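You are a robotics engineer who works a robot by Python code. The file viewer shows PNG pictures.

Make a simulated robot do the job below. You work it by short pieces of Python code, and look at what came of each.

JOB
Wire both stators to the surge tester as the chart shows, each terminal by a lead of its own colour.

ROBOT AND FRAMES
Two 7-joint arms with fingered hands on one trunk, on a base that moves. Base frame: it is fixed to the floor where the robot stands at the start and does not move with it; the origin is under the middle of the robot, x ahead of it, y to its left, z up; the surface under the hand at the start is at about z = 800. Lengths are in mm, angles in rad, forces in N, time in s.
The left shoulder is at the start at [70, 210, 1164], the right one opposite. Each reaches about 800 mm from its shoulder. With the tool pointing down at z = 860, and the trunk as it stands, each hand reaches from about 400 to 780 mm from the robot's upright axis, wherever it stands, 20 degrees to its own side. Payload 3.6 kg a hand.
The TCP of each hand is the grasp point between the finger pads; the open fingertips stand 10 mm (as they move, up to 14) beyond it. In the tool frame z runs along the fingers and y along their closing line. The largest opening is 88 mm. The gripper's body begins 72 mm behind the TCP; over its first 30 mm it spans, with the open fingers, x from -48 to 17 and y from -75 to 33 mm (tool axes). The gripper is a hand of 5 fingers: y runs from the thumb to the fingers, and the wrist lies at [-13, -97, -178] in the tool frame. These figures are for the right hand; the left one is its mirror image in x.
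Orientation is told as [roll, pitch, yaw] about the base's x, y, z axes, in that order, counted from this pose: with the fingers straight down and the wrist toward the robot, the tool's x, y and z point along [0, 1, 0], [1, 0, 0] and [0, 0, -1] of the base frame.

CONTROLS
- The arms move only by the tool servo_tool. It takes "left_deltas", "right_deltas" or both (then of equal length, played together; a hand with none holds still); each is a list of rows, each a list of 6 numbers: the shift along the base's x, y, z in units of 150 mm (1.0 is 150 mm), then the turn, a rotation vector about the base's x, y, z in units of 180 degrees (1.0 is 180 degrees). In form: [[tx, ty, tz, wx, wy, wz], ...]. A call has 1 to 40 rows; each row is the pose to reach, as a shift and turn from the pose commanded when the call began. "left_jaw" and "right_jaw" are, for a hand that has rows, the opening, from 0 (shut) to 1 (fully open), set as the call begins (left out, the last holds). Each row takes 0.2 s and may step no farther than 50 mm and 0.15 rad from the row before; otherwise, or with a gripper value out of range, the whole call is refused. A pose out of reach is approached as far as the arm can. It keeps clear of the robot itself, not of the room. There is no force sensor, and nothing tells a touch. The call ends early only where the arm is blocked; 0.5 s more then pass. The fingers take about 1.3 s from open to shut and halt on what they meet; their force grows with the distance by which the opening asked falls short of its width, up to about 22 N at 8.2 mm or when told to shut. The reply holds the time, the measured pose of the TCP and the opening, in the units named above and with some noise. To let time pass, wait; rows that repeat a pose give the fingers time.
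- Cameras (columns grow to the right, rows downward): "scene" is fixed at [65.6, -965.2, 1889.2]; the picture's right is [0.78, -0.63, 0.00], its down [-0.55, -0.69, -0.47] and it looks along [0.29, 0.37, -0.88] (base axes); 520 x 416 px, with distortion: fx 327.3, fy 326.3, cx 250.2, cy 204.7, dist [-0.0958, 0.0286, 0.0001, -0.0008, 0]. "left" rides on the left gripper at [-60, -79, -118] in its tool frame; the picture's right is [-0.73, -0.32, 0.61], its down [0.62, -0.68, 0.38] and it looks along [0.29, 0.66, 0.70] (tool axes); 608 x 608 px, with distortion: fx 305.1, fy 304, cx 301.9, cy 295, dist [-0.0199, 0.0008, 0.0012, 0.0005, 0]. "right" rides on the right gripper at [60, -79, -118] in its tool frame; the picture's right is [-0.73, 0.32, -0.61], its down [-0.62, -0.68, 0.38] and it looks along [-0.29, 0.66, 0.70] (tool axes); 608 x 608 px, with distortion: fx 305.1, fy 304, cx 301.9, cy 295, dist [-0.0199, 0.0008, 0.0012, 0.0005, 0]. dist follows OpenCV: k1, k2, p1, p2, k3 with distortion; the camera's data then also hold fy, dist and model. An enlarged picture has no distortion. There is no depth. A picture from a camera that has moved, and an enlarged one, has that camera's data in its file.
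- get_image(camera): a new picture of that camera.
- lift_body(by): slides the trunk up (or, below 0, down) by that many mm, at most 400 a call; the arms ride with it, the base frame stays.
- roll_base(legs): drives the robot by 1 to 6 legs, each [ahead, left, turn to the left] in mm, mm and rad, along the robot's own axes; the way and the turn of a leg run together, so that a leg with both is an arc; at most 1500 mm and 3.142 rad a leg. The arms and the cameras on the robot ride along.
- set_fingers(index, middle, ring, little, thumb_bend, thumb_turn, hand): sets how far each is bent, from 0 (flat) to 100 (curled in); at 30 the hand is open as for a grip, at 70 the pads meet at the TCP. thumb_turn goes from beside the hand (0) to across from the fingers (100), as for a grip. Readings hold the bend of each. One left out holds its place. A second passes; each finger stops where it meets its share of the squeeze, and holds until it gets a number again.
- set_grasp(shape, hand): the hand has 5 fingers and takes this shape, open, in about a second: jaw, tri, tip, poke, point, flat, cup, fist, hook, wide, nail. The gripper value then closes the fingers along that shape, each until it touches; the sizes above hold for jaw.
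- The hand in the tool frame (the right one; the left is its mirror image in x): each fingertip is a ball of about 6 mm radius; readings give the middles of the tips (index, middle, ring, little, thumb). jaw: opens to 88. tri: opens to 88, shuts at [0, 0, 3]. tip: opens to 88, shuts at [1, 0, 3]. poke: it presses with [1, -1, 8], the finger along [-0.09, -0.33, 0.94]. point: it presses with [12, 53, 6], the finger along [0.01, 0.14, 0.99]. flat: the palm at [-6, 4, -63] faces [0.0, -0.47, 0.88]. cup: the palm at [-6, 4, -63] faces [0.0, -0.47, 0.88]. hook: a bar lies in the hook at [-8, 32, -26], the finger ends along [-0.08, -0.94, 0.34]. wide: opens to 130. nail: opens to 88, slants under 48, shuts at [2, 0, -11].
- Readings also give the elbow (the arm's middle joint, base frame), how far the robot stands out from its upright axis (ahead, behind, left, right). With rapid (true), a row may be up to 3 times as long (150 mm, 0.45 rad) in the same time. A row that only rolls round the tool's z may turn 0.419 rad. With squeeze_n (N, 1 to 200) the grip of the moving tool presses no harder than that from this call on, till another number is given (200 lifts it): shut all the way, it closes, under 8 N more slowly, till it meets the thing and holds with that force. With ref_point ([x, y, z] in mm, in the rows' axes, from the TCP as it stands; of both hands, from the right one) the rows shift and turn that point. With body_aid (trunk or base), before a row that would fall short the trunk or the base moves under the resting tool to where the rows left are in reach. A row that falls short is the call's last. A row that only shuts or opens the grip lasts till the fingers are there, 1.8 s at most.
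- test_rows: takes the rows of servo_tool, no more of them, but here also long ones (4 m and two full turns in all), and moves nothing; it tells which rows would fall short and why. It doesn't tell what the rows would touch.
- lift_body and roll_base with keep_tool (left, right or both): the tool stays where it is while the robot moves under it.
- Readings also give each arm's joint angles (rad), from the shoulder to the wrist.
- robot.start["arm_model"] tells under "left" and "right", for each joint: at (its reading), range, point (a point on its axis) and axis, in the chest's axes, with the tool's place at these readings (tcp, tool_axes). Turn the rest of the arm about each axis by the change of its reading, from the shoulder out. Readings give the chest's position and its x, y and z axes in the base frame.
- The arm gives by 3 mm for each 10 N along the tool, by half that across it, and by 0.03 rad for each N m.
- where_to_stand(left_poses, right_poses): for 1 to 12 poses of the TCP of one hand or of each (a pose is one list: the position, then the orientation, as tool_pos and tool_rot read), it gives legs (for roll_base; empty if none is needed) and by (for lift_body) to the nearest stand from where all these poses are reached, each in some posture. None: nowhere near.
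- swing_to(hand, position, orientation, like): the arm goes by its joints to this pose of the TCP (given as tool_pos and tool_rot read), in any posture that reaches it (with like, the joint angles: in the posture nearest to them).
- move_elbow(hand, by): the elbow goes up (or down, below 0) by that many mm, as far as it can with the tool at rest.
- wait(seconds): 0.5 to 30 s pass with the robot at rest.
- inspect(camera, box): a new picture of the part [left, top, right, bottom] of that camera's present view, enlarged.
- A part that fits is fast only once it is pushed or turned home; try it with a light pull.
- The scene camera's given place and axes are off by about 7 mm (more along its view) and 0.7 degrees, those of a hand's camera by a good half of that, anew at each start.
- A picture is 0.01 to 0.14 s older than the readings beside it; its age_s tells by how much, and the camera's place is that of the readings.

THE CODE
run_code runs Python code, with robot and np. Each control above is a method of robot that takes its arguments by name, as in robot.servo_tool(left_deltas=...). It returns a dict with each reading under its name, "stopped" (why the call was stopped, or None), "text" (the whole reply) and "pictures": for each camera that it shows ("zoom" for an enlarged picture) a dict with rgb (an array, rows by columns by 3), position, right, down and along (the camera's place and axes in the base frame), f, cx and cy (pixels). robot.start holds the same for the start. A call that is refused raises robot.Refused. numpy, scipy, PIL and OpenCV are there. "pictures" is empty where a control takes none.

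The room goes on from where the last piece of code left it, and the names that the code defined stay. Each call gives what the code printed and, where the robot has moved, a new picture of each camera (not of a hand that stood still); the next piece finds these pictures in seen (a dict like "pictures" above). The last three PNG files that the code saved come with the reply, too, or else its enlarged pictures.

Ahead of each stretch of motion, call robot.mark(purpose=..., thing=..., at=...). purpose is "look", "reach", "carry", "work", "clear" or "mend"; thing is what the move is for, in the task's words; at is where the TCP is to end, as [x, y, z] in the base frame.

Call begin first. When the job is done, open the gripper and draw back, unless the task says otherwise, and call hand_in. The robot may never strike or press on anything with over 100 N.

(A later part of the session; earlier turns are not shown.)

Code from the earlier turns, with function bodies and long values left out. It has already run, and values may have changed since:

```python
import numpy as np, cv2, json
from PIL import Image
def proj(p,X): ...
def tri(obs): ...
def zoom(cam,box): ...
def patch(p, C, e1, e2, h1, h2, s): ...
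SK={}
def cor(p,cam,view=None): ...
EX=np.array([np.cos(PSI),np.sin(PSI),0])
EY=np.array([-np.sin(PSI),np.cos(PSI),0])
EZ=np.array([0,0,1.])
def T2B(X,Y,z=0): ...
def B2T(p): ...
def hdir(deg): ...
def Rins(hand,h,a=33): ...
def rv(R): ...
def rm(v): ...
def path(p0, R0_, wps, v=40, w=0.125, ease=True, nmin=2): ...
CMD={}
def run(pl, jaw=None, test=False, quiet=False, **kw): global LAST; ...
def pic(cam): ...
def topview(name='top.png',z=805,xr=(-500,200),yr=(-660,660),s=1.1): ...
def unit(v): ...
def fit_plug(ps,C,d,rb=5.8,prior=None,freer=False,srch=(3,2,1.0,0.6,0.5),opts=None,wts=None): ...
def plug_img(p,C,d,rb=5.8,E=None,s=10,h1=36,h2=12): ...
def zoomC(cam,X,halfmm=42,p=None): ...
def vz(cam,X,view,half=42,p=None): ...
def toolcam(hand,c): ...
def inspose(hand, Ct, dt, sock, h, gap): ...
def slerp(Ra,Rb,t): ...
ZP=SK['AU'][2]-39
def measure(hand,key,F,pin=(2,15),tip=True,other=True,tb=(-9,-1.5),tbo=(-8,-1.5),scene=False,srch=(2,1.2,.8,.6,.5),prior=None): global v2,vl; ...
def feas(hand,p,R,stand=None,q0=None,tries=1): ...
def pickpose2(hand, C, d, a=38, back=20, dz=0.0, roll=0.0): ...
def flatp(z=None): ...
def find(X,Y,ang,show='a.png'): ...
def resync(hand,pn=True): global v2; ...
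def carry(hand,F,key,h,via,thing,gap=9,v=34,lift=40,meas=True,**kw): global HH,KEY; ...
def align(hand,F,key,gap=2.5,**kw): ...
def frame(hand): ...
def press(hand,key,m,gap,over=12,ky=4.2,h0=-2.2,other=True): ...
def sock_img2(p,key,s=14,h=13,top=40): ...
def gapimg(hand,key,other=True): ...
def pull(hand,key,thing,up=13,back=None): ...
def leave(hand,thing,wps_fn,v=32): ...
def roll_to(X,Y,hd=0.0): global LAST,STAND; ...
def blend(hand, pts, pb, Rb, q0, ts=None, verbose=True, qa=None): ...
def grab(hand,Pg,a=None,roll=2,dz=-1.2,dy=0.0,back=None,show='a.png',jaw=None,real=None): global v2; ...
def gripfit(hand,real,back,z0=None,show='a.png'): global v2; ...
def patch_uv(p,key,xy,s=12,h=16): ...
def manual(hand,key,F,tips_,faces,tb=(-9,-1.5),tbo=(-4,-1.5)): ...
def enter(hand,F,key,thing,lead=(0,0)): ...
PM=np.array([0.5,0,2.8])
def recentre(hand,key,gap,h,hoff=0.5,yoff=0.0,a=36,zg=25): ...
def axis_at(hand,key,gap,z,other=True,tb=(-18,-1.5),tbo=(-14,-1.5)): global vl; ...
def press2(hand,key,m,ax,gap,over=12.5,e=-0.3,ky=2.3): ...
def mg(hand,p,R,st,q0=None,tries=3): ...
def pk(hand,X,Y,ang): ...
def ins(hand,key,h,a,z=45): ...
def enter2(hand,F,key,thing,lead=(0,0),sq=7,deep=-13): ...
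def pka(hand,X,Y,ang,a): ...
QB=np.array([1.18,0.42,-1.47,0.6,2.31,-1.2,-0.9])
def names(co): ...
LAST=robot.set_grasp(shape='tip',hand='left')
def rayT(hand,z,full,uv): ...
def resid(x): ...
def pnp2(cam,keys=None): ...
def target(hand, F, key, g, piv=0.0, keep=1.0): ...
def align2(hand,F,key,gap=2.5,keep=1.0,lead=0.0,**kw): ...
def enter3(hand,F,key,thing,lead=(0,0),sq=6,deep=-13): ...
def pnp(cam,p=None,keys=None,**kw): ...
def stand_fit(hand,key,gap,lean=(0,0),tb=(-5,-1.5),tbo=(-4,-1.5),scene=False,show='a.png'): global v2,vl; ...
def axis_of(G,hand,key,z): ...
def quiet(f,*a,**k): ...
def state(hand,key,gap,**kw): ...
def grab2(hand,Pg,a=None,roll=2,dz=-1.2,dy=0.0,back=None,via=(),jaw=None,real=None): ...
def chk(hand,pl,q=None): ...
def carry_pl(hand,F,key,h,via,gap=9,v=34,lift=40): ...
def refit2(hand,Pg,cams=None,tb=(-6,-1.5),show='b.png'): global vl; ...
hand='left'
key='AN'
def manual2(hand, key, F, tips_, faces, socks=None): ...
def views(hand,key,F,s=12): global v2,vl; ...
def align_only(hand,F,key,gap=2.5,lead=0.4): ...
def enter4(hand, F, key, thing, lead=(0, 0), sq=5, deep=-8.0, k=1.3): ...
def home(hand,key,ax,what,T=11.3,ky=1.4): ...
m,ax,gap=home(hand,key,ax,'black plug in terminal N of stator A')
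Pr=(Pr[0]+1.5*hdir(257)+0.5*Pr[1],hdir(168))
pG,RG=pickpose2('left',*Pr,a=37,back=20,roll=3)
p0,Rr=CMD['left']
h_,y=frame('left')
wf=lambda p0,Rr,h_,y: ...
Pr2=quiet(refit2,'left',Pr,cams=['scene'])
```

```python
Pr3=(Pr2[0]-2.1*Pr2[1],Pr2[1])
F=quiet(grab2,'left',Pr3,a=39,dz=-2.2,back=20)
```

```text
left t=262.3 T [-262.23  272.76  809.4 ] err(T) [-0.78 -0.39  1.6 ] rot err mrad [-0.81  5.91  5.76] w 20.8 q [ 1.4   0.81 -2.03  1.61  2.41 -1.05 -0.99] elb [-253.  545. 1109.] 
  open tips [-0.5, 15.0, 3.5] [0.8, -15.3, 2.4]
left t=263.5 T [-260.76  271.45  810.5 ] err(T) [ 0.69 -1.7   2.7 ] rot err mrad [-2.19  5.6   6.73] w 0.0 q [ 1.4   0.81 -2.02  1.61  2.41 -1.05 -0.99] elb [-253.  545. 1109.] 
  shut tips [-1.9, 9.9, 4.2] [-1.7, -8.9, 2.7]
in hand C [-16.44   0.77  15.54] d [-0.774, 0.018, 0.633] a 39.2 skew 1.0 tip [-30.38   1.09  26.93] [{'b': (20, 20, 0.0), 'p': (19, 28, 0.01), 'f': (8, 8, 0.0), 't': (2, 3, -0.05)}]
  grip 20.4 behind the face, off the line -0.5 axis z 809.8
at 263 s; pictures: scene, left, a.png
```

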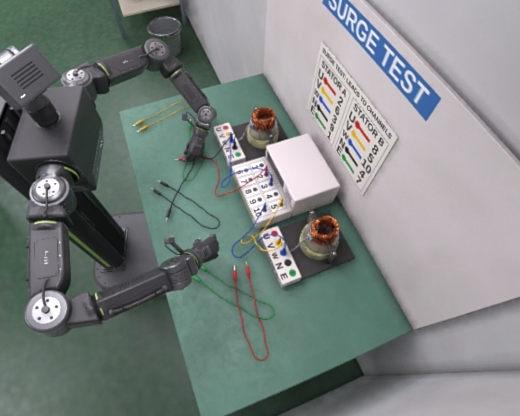

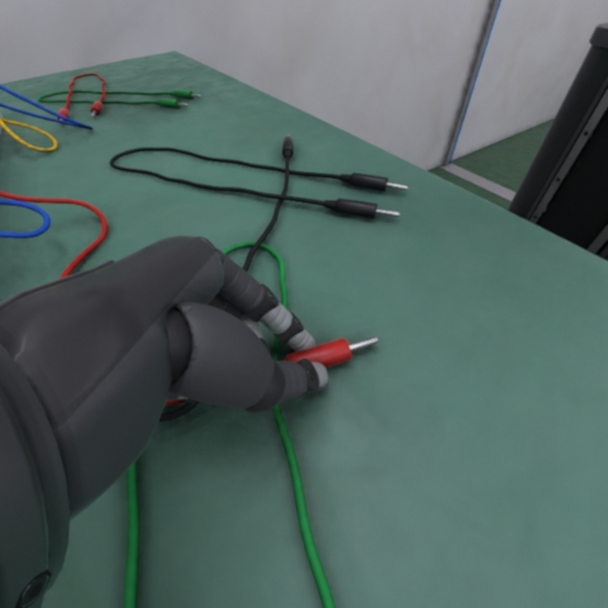

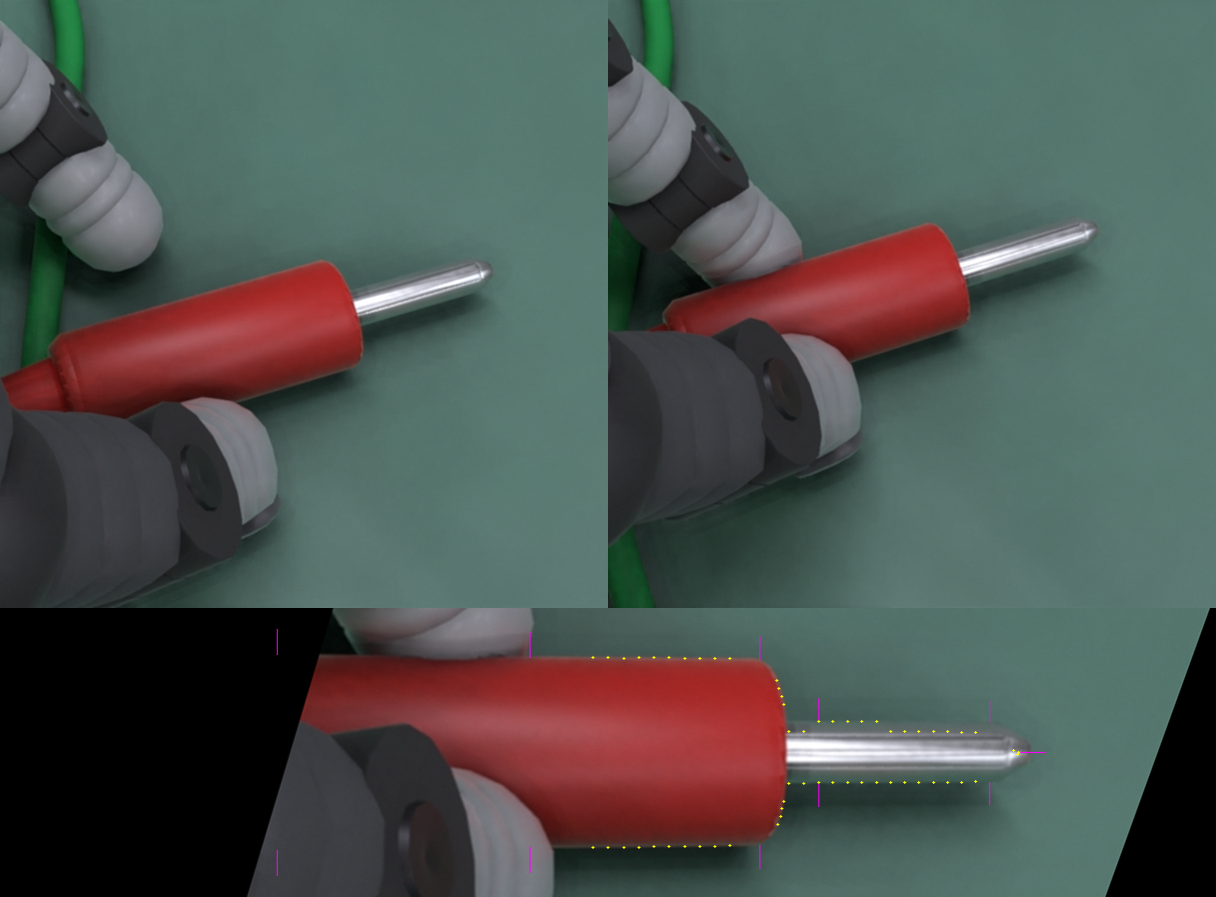

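```python
hand='left'; key='AU'; thing='red plug into terminal U of stator A'
robot.mark(purpose='carry',thing=thing,at=(SK[key]+45*EZ).round().tolist())
p0,Rr=CMD[hand]
quiet(run,{hand:[(p0+6*EZ,Rr),(p0+18*EZ,Rr),(p0+30*EZ,Rr)]})
print(LAST['left_fingertips'][0],LAST['left_fingertips'][4])
Image.fromarray(np.hstack([zoom('left',[200,280,400,480])['rgb'],cv2.resize(zoomC('scene',T2B(-250,270,820))['rgb'],(760,608),interpolation=cv2.INTER_CUBIC)])).save('b.png')
```

```text
left t=264.8 T [-261.32  271.9   837.5 ] err(T) [ 0.13 -1.26 -0.3 ] rot err mrad [-1.04  3.69  4.7 ] w 0.0 q [ 1.48  0.84 -2.04  1.68  2.41 -1.07 -0.94] elb [-255.  552. 1128.] 
[0.3, 9.9, 5.4] [0.4, -9.8, 3.2]
at 265 s; pictures: scene, left, b.png
```

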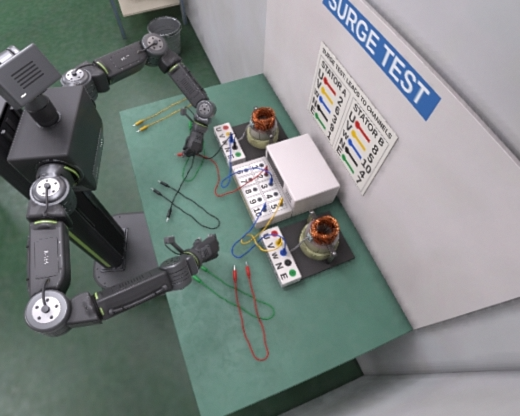

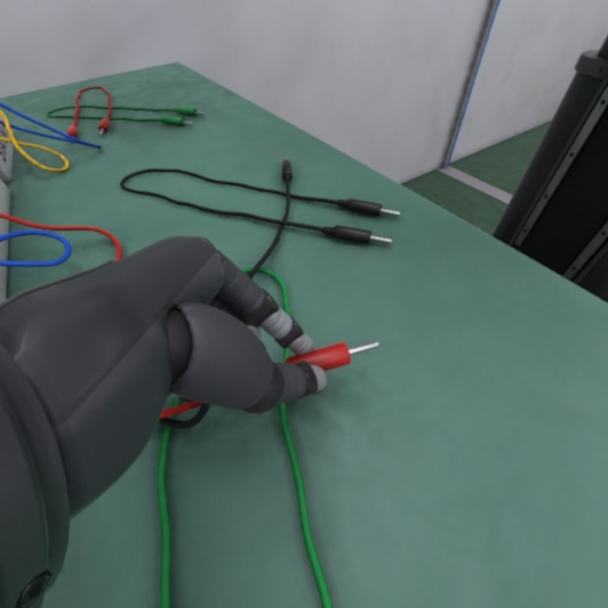

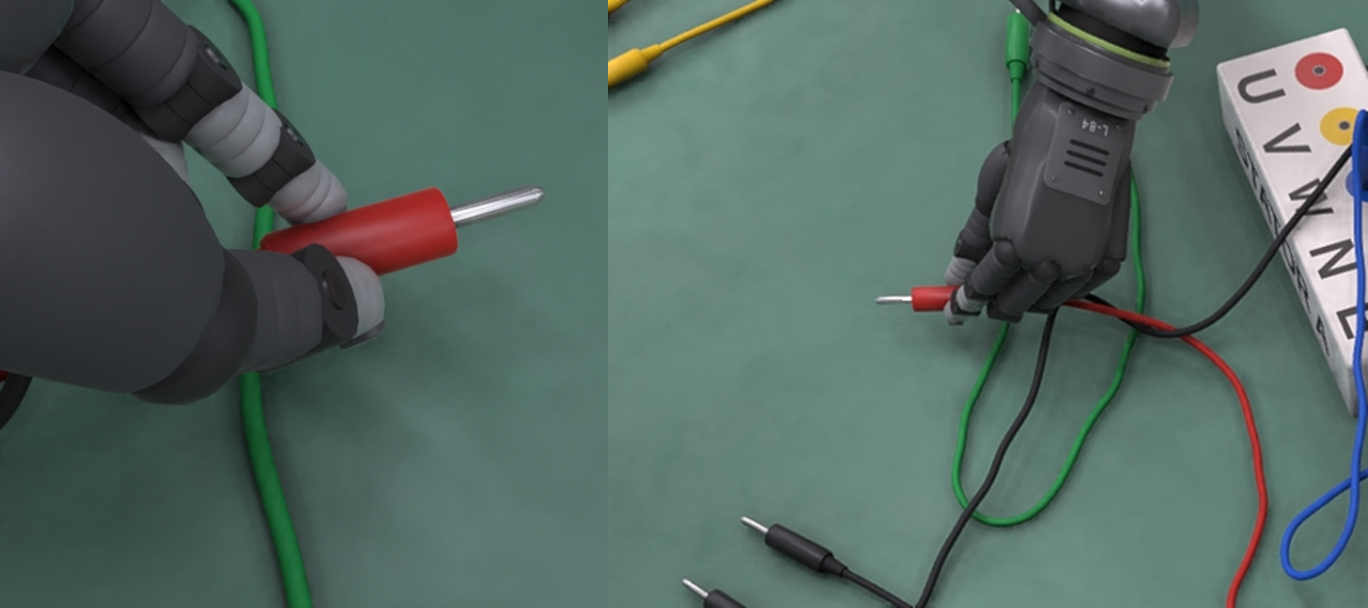

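```python
def carry2(hand,F,key,h,via,thing,gap=11,v=40,**kw):
    p0,Rr=CMD[hand]; pH,RH=inspose(hand,F['Ct'],F['dt'],SK[key],h,gap)
    wps=[((p if not isinstance(p,tuple) else pH+p[0]*EX+p[1]*EY+p[2]*EZ),R if not np.isscalar(R) else slerp(Rr,RH,R)) for p,R in via]+[(pH,RH)]
    pl=path(p0,Rr,wps,v,0.14)
    if not run({hand:pl},test=True): return None
    robot.mark(purpose='carry',thing=thing,at=pH.round().tolist())
    run({hand:pl}); print('  tips',LAST[hand+'_fingertips'][0],LAST[hand+'_fingertips'][4])
    return measure(hand,key,F,srch=(3.5,2.5,1.8,1.2,.8,.6,.5),**kw)
F1=quiet(carry2,hand,F,key,-12,[(T2B(-235,295,900),0.25),((-70,0,35),0.8)],thing)
```

```text
13 rows: every row is in reach
left t=268.2 T [-61.73 334.27 896.2 ] err(T) [-0.92  0.71 -1.3 ] rot err mrad [ 4.39  2.99 -5.7 ] w 0.4 q [ 1.59  1.28 -2.06  1.94  1.44 -0.11 -1.17] elb [-340.  656. 1153.] 
  tips [-1.2, 8.7, 3.5] [-1.1, -9.4, 2.6]
in hand [-14.     3.21  25.35] a 44.5 skew -23.6 [{'b': (8, 11, 0.04), 'p': (16, 26, -0.03), 'f': (4, 4, 0.13), 't': (0, 2, 1.12)}, {'b': (5, 7, -0.03), 'p': (13, 21, 0.0), 'f': (1, 6, -0.47), 't': (0, 3, -0.36)}]
TIP-SOCKET X 9.97 Y 3.71 z 7.58 | lean X 9.6 Y 22.5 deg | face gap 23.87
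at 270 s; pictures: scene, left, a.png
```

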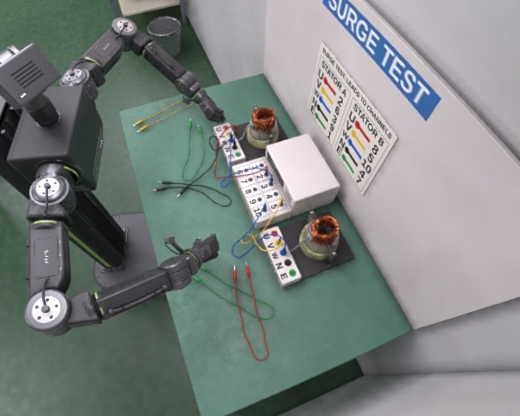

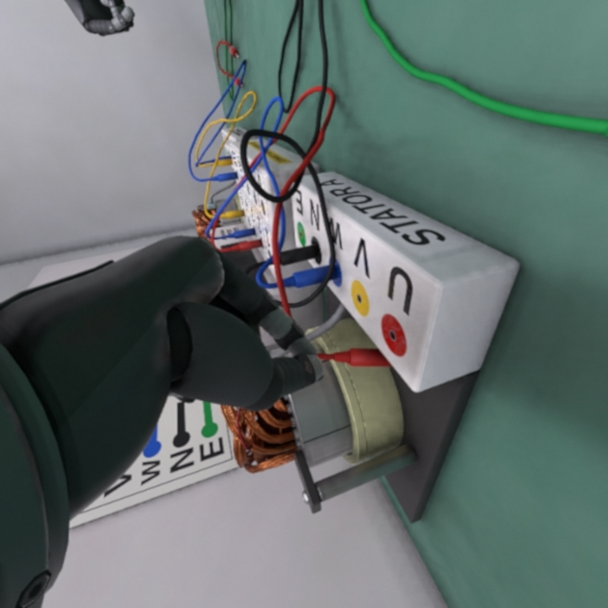

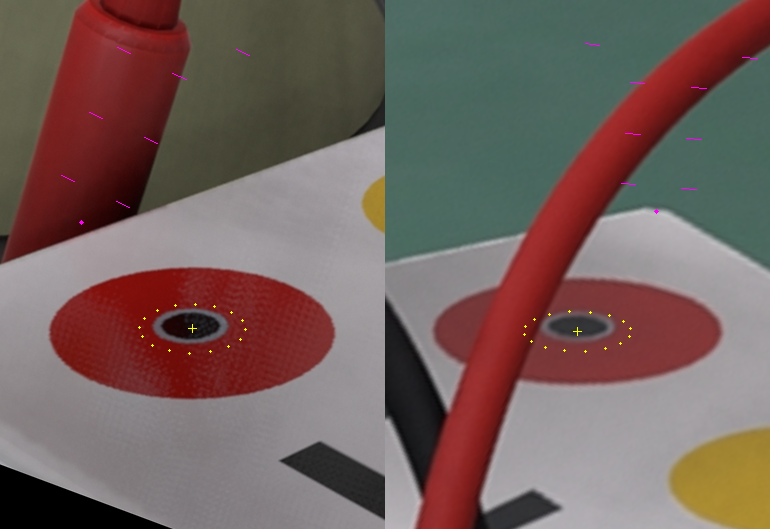

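```python
v2=quiet(pnp,'left'); vl=quiet(pnp,'right')
Image.fromarray(np.hstack([zoom('left',[230,230,450,450])['rgb'],vz('right',T2B(-65,290,870),vl,130)['rgb'],cv2.resize(zoomC('scene',T2B(-70,290,870))['rgb'],(760,608),interpolation=cv2.INTER_CUBIC)])).save('a.png')
topview(z=ZP,xr=(-480,100),yr=(-150,650),s=1.4);
r_=robot.get_image(camera='left'); print({k:v for k,v in r_.items() if k in('left_fingertips','left_gripper_width','time_s','left_bend')})
```

```text
{}
at 270 s; pictures: a.png, top.png
```

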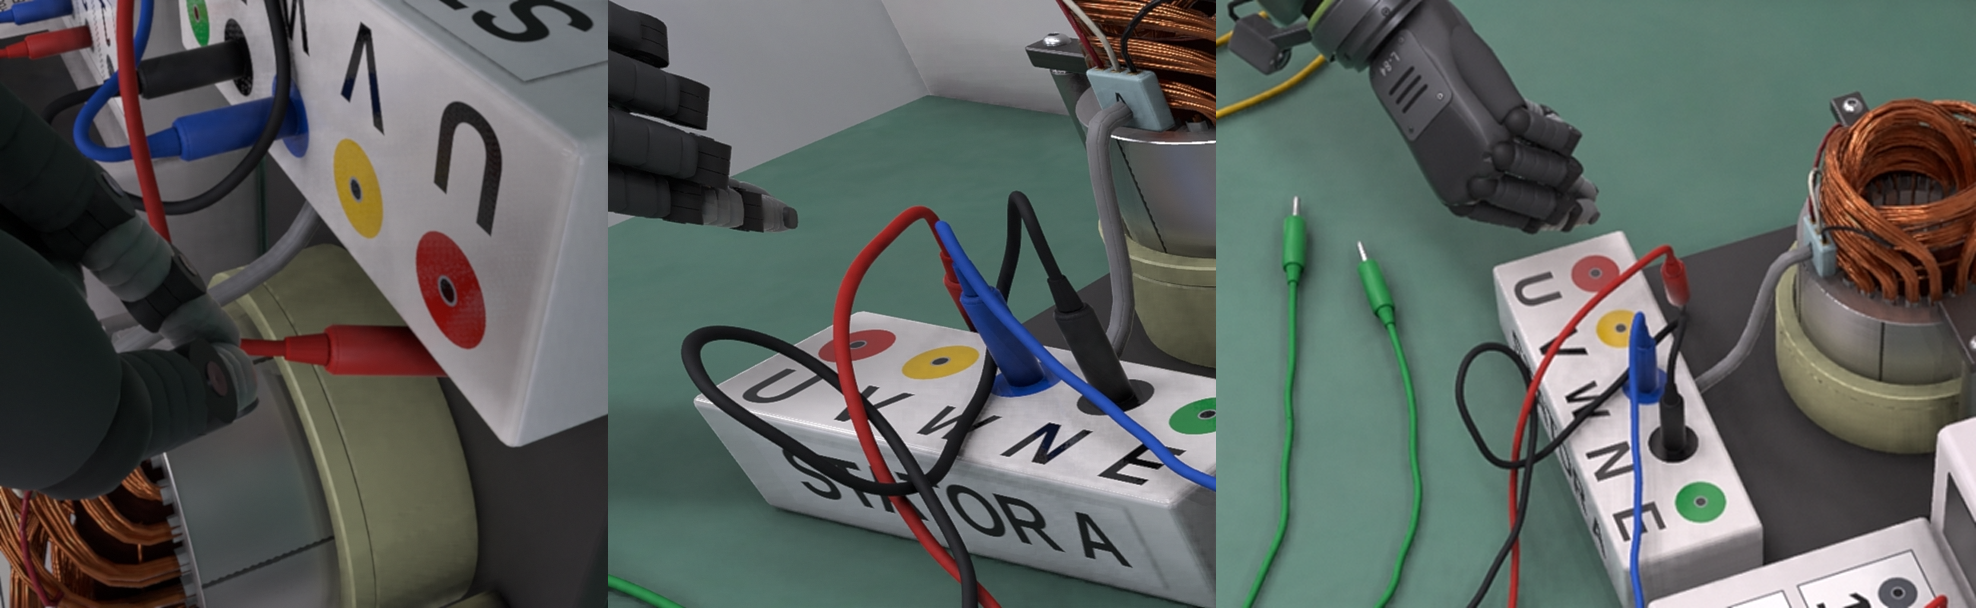

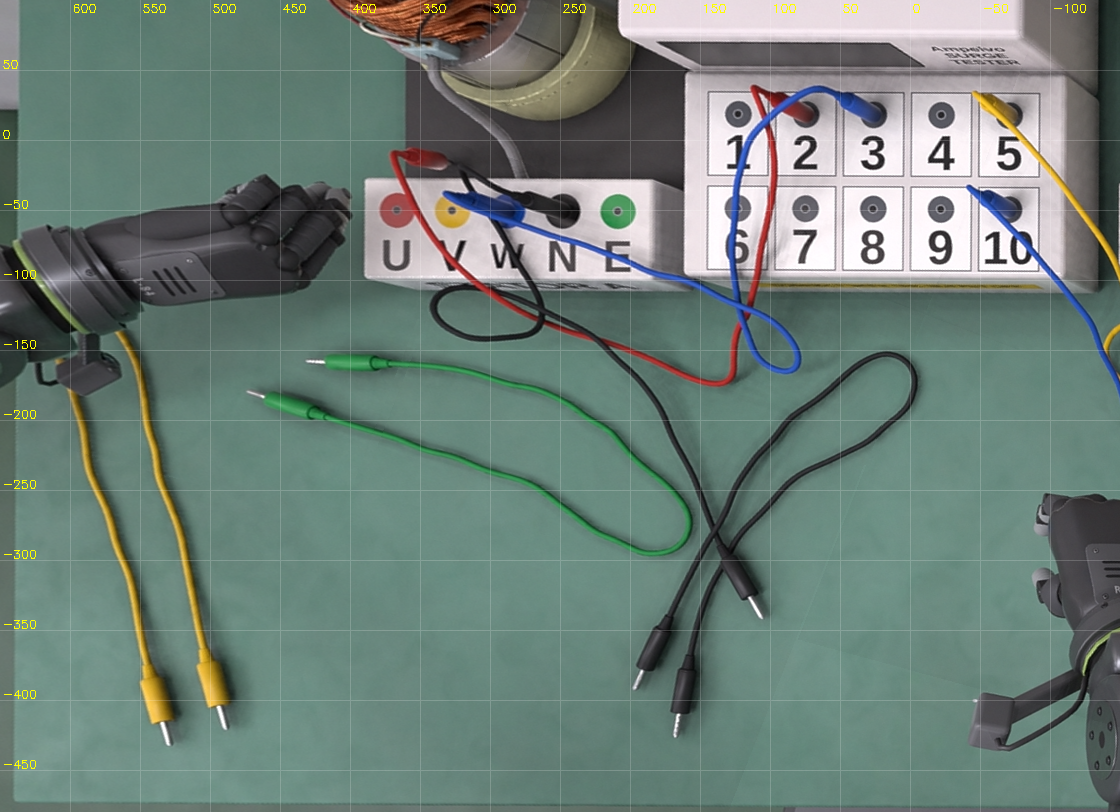

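```python
X0=T2B(-25,312,850)
PS=[vz('left',X0,v2,35),vz('right',X0,vl,40),zoomC('scene',X0)]
def patchX(p,X,s=10,h=26,hv=38):
    v=unit(X-p['position']); e1=unit(np.cross(v,EZ)); e2=np.cross(v,e1); im=patch(p,X,e1,e2,h,hv,s).copy(); return im,(X,e1,e2,s,im.shape[1]//2,im.shape[0]//2)
def patch_px(p,fr,xy):
    X,e1,e2,s,cx,cy=fr; return proj(p,X+(xy[0]-cx)/s*e1+(xy[1]-cy)/s*e2)
PI_=[patchX(p_,X0) for p_ in PS]; print(PI_[0][0].shape)
Image.fromarray(np.hstack([i_[0] for i_ in PI_])).save('a.png')
```

```text
(761, 521, 3)
at 270 s; pictures: a.png
```

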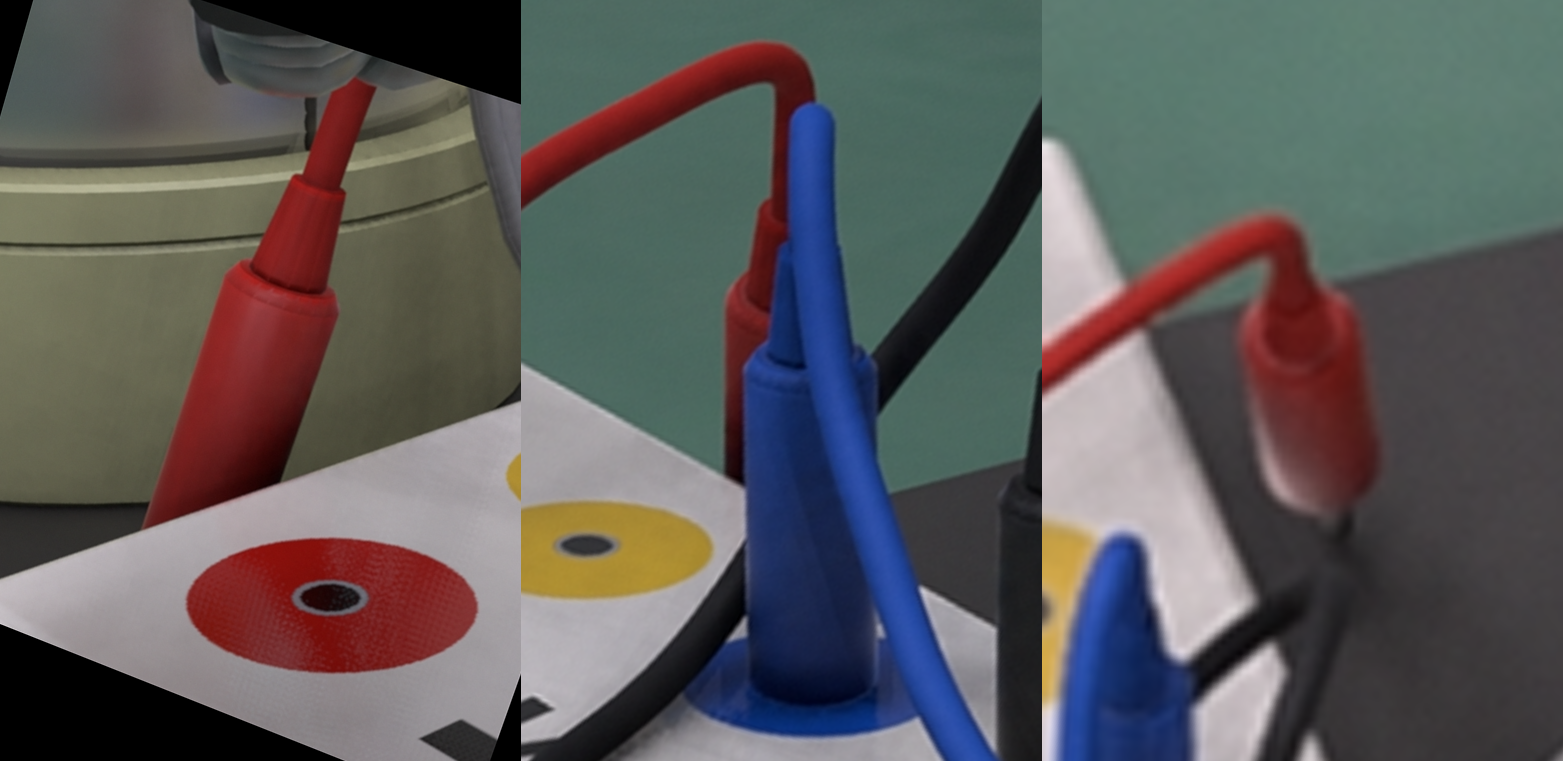

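```python
S_,r1=tri([(p_,patch_px(p_,i_[1],xy)) for p_,i_,xy in zip(PS,PI_,[(290,277),(264,292),(253,325)])])
Fc,r2=tri([(PS[j],patch_px(PS[j],PI_[j][1],xy)) for j,xy in ((0,(195,578)),(2,(280,465)))])
print(B2T(S_),r1,B2T(Fc),r2,np.linalg.norm(S_-Fc))
d0=unit(Fc-S_); C0=S_+32*d0
Gs=fit_plug([PS[0],PS[2],PS[1]],C0,d0,rb=5.9,opts=[dict(tb=(-28.5,-11),pin=None,tip=False),dict(tb=(-28,-3),pin=None,tip=False),dict(tb=(-28,-16),pin=None,tip=False)],wts=[1,0.6,0.3],prior=lambda c,dd:np.array([((c-32*dd-S_)@dd)/0.1]),srch=(1.2,.8,.6))
print(B2T(Gs['C']),'d T',np.array([Gs['d']@EX,Gs['d']@EY,Gs['d'][2]]),Gs['info'],'tip',B2T(Gs['C']+18*Gs['d']),'grip',B2T(Gs['C']-25*Gs['d']),'AU',B2T(SK['AU']))
Image.fromarray(np.vstack([plug_img(q,Gs['C'],Gs['d'],5.9,E,h1=50,h2=14) for q,E in zip([PS[0],PS[2],PS[1]],Gs['E'])])).save('a.png')
```

```text
[-26.43 309.57 860.72] [np.float64(0.17108114595687327), np.float64(0.3221836413422798), np.float64(0.40570333951567233)] [-21.17 318.01 828.68] [np.float64(0.4467622315003707), np.float64(0.44676223150039746)] 33.555850201195916
[-21.53 318.24 830.3 ] d T [ 0.14  0.28 -0.95] [{'b': (36, 36, -0.02), 'f': (1, 5, 0.02)}, {'b': (52, 52, 0.01), 'f': (4, 4, 0.06)}, {'b': (16, 26, -0.06), 'f': (1, 4, 0.13)}] tip [-18.93 323.2  813.19] grip [-25.13 311.35 854.06] AU [-59.3  332.86 845.93]
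at 270 s; pictures: a.png
```

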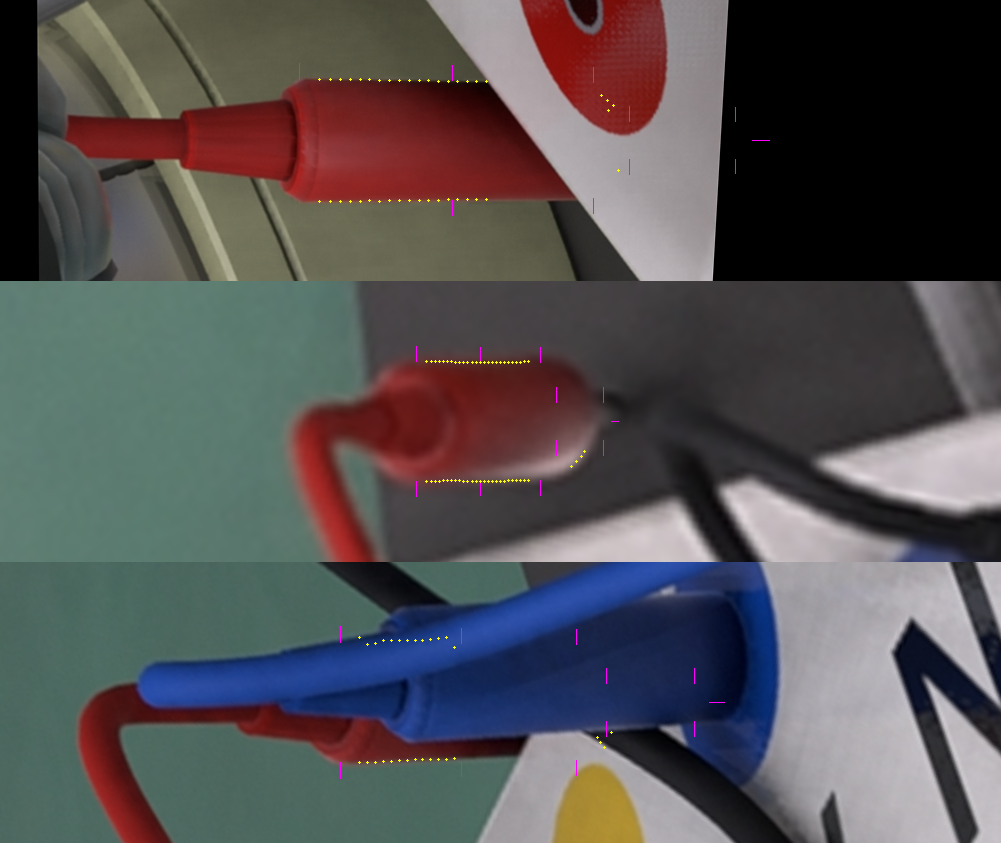

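```python
def Rgrip(hand,d,h,a,rollshare=1.0):
    R=Rins(hand,h,a); hh=hdir(h); yy=R[:,1]; dw=unit(d-(1-rollshare)*(d@yy)*yy); c=np.cross(-EZ,dw)
    return rm(unit(c)*np.arcsin(np.linalg.norm(c)))@R
RG=Rgrip('left',Gs['d'],-58,36,0.55); Gp=Gs['C']-25.5*Gs['d']; pm=PM*[-1,1,1]
pG=Gp+0.8*hdir(-58)-RG@pm
print('index tip',B2T(pG+RG@np.array([-0.5,14.5,3])),'thumb',B2T(pG+RG@np.array([0,-15,2.5])))
quiet(resync,'left'); p0,Rr=CMD['left']
pre=pG-20*hdir(-58)+9*EZ
pl=path(p0,Rr,[(T2B(-55,345,888),slerp(Rr,RG,0.6)),(pre,RG)],v=20,w=0.13)
print(chk('left',pl+[(pG,RG)]))
if run({'left':pl},test=True):
    robot.mark(purpose='mend',thing='red plug for terminal U of stator A',at=pG.round().tolist())
    quiet(run,{'left':pl},jaw={'left':19/88},squeeze_n=8)
    quiet(resync,'left')
    PS=[vz('left',Gp,v2,35),zoomC('scene',Gp)]
    G2=fit_plug(PS,Gs['C'],Gs['d'],rb=5.9,opts=[dict(tb=(-28.5,-6),pin=None,tip=False),dict(tb=(-28,-3),pin=None,tip=False)],wts=[1,0.6],prior=lambda c,dd:np.array([((c-Gs['C'])@dd)/0.3]),srch=(2,1.2,.8,.6))
    print(B2T(G2['C']),np.array([G2['d']@EX,G2['d']@EY,G2['d'][2]]),G2['info'])
    Image.fromarray(np.vstack([plug_img(q,G2['C'],G2['d'],5.9,E,h1=50,h2=14) for q,E in zip(PS,G2['E'])])).save('a.png')
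```

```text
index tip [-36.93 302.98 852.2 ] thumb [-12.1  318.07 857.36]

(array([0.6 , 0.67, 0.76, 0.6 , 0.46, 0.35, 0.28, 0.24, 0.24]), array([ 1.09,  0.91, -1.29,  1.19,  2.22, -1.17, -2.65]))
8 rows: every row is in reach
left t=274.0 T [-36.33 328.49 866.5 ] err(T) [ 0.18 -0.2   0.65] rot err mrad [ 1.04  1.2  -0.22] w 17.8 q [ 1.58  0.94 -2.1   1.26 -0.39  1.    0.23] elb [-271.  583. 1151.] 

[-20.98 321.56 831.74] [ 0.17  0.38 -0.91] [{'b': (39, 41, 0.02), 'f': (8, 8, 0.0)}, {'b': (42, 42, 0.02)}]
at 274 s; pictures: scene, left, a.png
```

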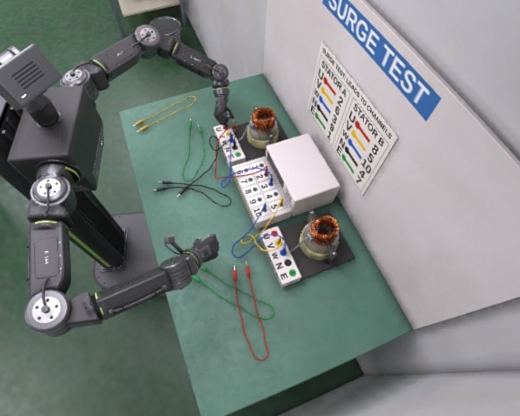

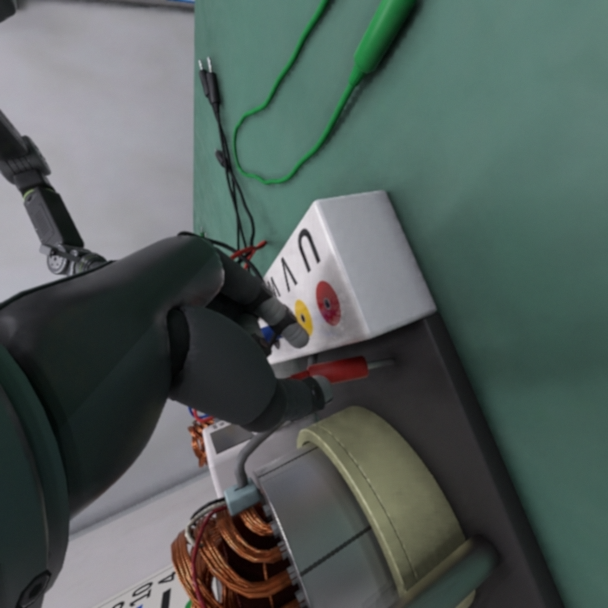

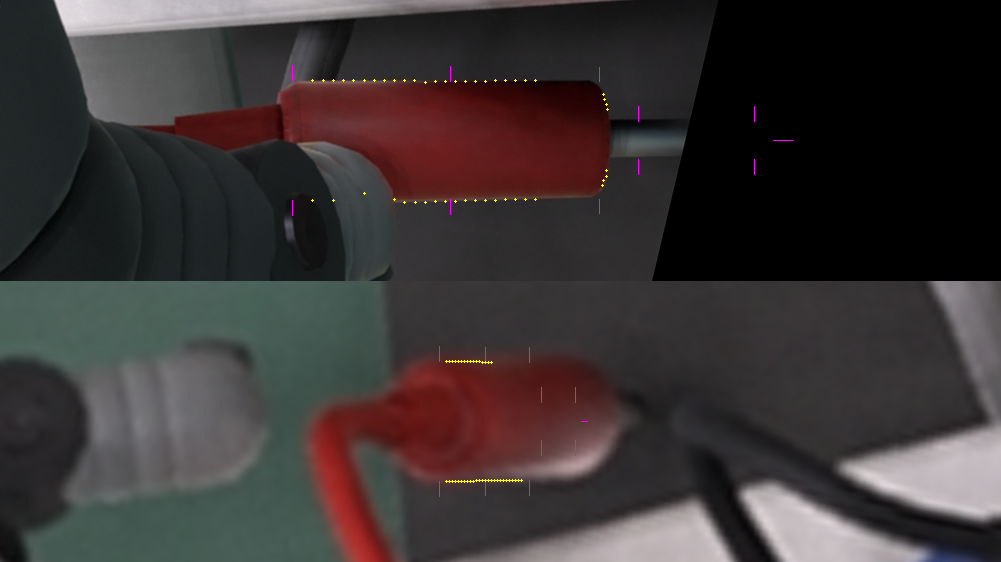

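```python
pG=Gp+0.3*EY+1.2*hdir(-58)-RG@pm
p0,Rr=CMD['left']
quiet(run,{'left':[(p0+(pG-p0)*t_,RG) for t_ in (0.4,0.8,1.0)]})
v2=quiet(pnp,'left'); pt,Rt=toolcam('left',cor(pic('left'),'left',v2)); e_=pt+Rt@pm-Gp; h_,y=frame('left'); print('pinch rel grip point',e_@h_,e_@y,e_[2],LAST['left_fingertips'][0],LAST['left_fingertips'][4])
Image.fromarray(np.hstack([zoom('left',[254,290,404,440])['rgb'],cv2.resize(zoomC('scene',Gp)['rgb'],(760,608),interpolation=cv2.INTER_CUBIC)])).save('a.png')
```

```text
left t=275.1 T [-24.86 311.81 858.8 ] err(T) [0.84 0.12 1.95] rot err mrad [ 0.85  6.29 -1.07] w 17.8 q [ 1.55  0.87 -2.08  1.19 -0.37  1.    0.22] elb [-257.  560. 1141.] 

pinch rel grip point 0.9138168928665582 -0.649149304448212 1.3127800036876351 [-0.5, 14.7, 3.5] [-0.5, -16.2, 2.5]
at 275 s; pictures: scene, left, a.png
```

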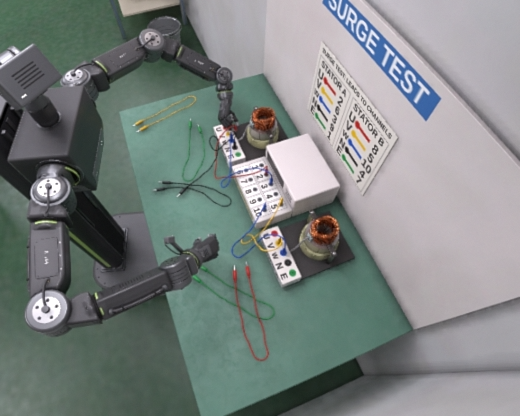

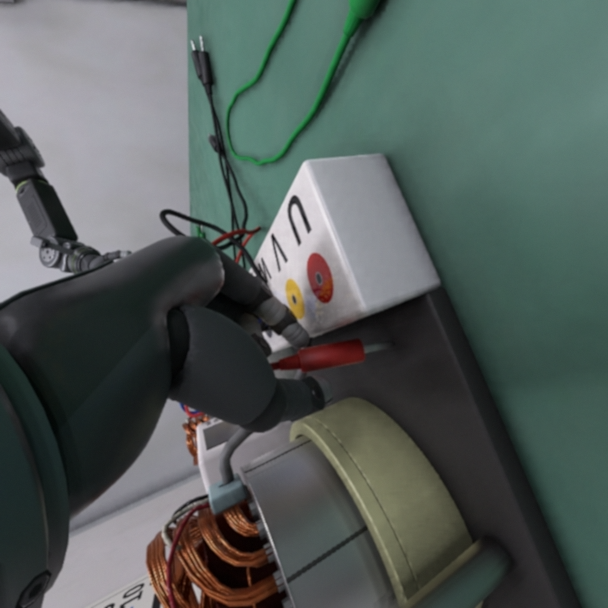

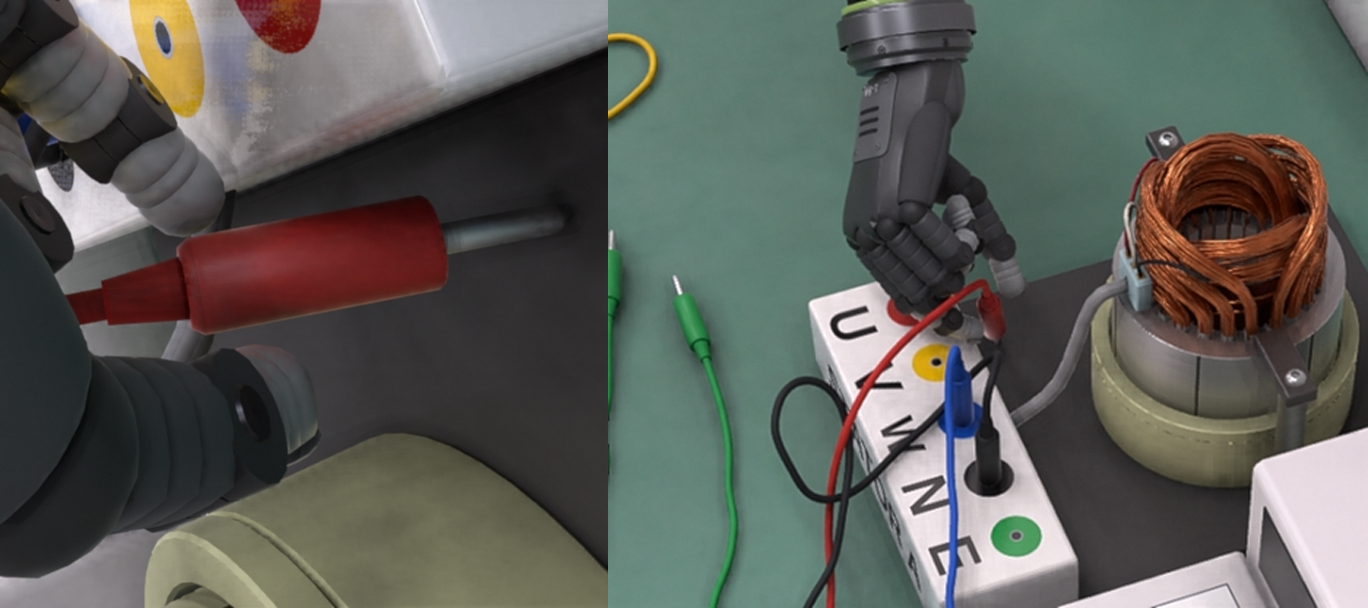

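```python
vl=quiet(pnp,'right'); tip0=Gs['C']+18*Gs['d']
PS=[vz('left',Gp-8*EZ,v2,35),zoomC('scene',Gp),vz('right',Gp,vl,40)]
G3=fit_plug(PS[:2],Gs['C'],Gs['d'],rb=5.9,opts=[dict(tb=(-28.5,-2),pin=None,tip=False),dict(tb=(-24,-3),pin=None,tip=False)],wts=[1,0.5],prior=lambda c,dd:(c+18*dd-tip0)/0.2,srch=(2.5,2,1.2,.8,.6))
print(B2T(G3['C']),np.array([G3['d']@EX,G3['d']@EY,G3['d'][2]]),G3['info'])
b_=pt+Rt@pm; t_=(G3['C']-b_)@G3['d']; e_=b_-(G3['C']-t_*G3['d']); print('behind face',t_,'pinch beyond axis',e_@h_,'y',e_@y)
Image.fromarray(np.vstack([plug_img(q,G3['C'],G3['d'],5.9,E,h1=50,h2=14) for q,E in zip(PS,G3['E']+[[]])])).save('a.png')
```

```text
[-21.06 318.22 830.27] [ 0.15  0.28 -0.95] [{'b': (41, 54, 0.0), 'f': (8, 8, 0.01)}, {'b': (16, 16, -0.01), 'f': (4, 4, 0.12)}]
behind face 26.810295918074125 pinch beyond axis 0.481329182764067 y -0.7546891092162469
at 275 s; pictures: a.png
```

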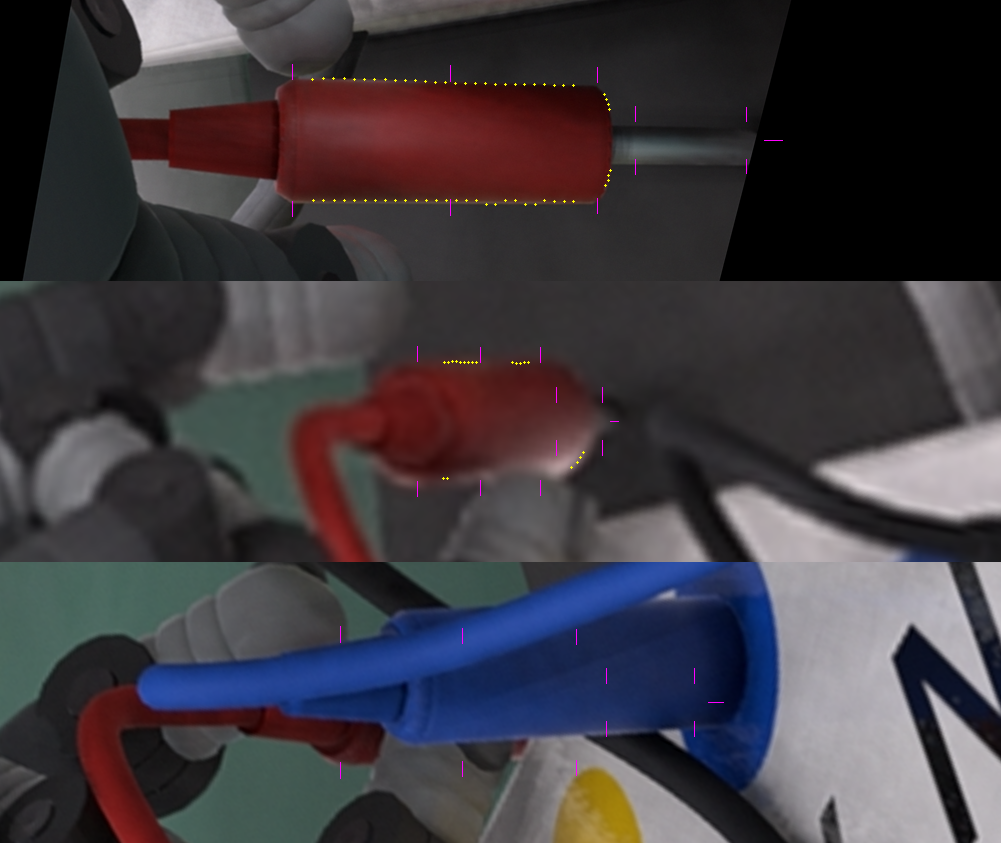

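```python
p0,Rr=CMD['left']; pc=p0+1.0*h_-2.2*EZ+0.3*y
quiet(run,{'left':[(pc,Rr)]*3},jaw={'left':0},squeeze_n=6)
print(LAST['left_fingertips'][0],LAST['left_fingertips'][4])
v2=quiet(pnp,'left'); pt,Rt=toolcam('left',cor(pic('left'),'left',v2))
PS=[vz('left',Gp-8*EZ,v2,35),zoomC('scene',Gp)]
G4=fit_plug(PS[:1],G3['C'],G3['d'],rb=5.9,opts=[dict(tb=(-14,-2),pin=(2,12),tip=False)],prior=lambda c,dd:np.r_[(c+18*dd-tip0)/1.0,((Rt.T@(c-25*dd-pt))[1]-0.2)/0.6,(dd-G3['d'])/0.05],srch=(2.5,2,1.2,.8,.6))
G4.update(Ct=Rt.T@(G4['C']-pt),dt=Rt.T@G4['d'],pt=pt,Rt=Rt)
print(B2T(G4['C']),np.array([G4['d']@EX,G4['d']@EY,G4['d'][2]]),G4['info'],G4['Ct'],'a',np.degrees(np.arctan2(G4['dt'][2],abs(G4['dt'][0]))),'skew',np.degrees(np.arcsin(G4['dt'][1])))
Image.fromarray(np.vstack([plug_img(q,G4['C'],G4['d'],5.9,E,h1=50,h2=14) for q,E in zip(PS,G4['E']+[[]])])).save('a.png')
```

```text
left t=276.3 T [-26.33 309.86 854.7 ] err(T) [-0.89 -0.82  0.05] rot err mrad [ 1.08  5.32 -1.07] w 4.4 q [ 1.54  0.87 -2.08  1.19 -0.36  0.99  0.22] elb [-259.  562. 1138.] 
[-0.8, 8.9, 3.7] [0.5, -10.6, 3.1]

[-20.64 318.59 830.55] [ 0.18  0.28 -0.94] [{'b': (26, 26, 0.07), 'p': (22, 22, -0.02), 'f': (8, 8, 0.01)}] [-20.87  -4.35  15.7 ] a 36.78816683417669 skew -8.628530775108695
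at 276 s; pictures: scene, left, a.png
```

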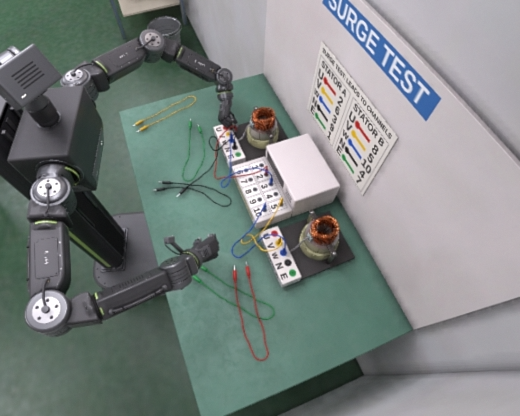

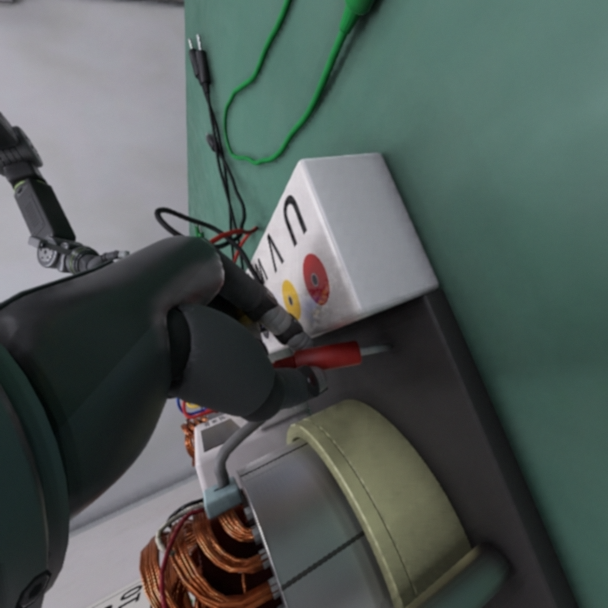

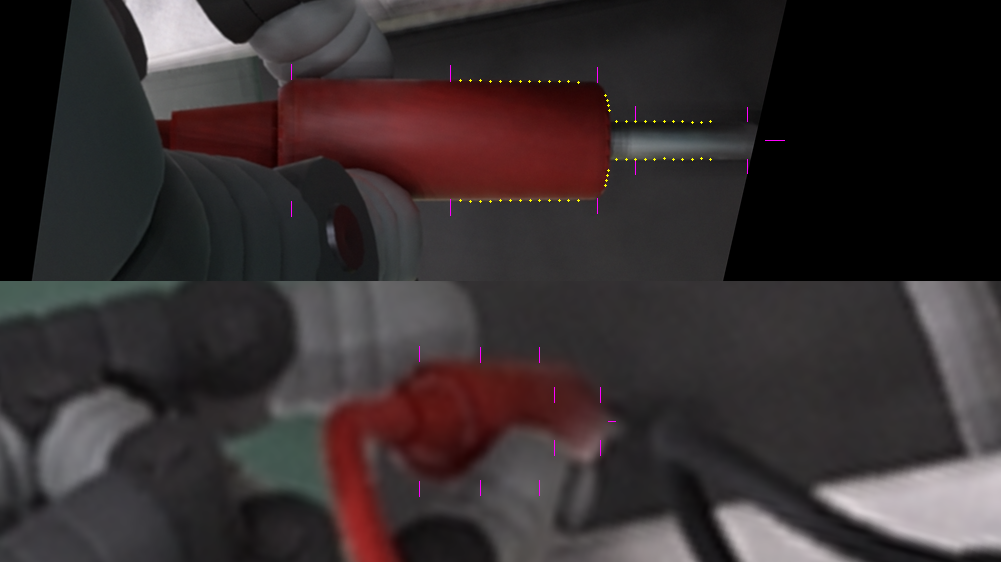

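```python
p0,Rr=CMD['left']
F1=quiet(carry2,'left',G4,'AU',-48,[(p0+30*EZ,0.1),(p0+50*EZ-8*EX+5*EY,0.45)],thing,gap=8,v=20)
```

```text
6 rows: every row is in reach
left t=278.3 T [-58.46 332.6  897.9 ] err(T) [ 1.17 -0.06 -0.5 ] rot err mrad [-3.67  7.56 -3.43] w 5.5 q [ 1.46  1.11 -1.95  1.39 -0.13  0.99  0.22] elb [-306.  621. 1132.] 
  tips [-0.8, 8.9, 3.7] [0.8, -11.2, 2.5]
in hand [-20.87  -4.73  15.13] a 35.6 skew -9.3 [{'b': (16, 16, -0.02), 'p': (26, 28, -0.04), 'f': (8, 8, 0.02), 't': (0, 3, 0.27)}, {'b': (14, 14, -0.08), 'p': (27, 27, -0.04), 'f': (7, 8, -0.14), 't': (0, 3, 0.27)}]
TIP-SOCKET X -0.25 Y -0.87 z 8.12 | lean X -0.4 Y 0.9 deg | face gap 26.11
at 278 s; pictures: scene, left, a.png
```

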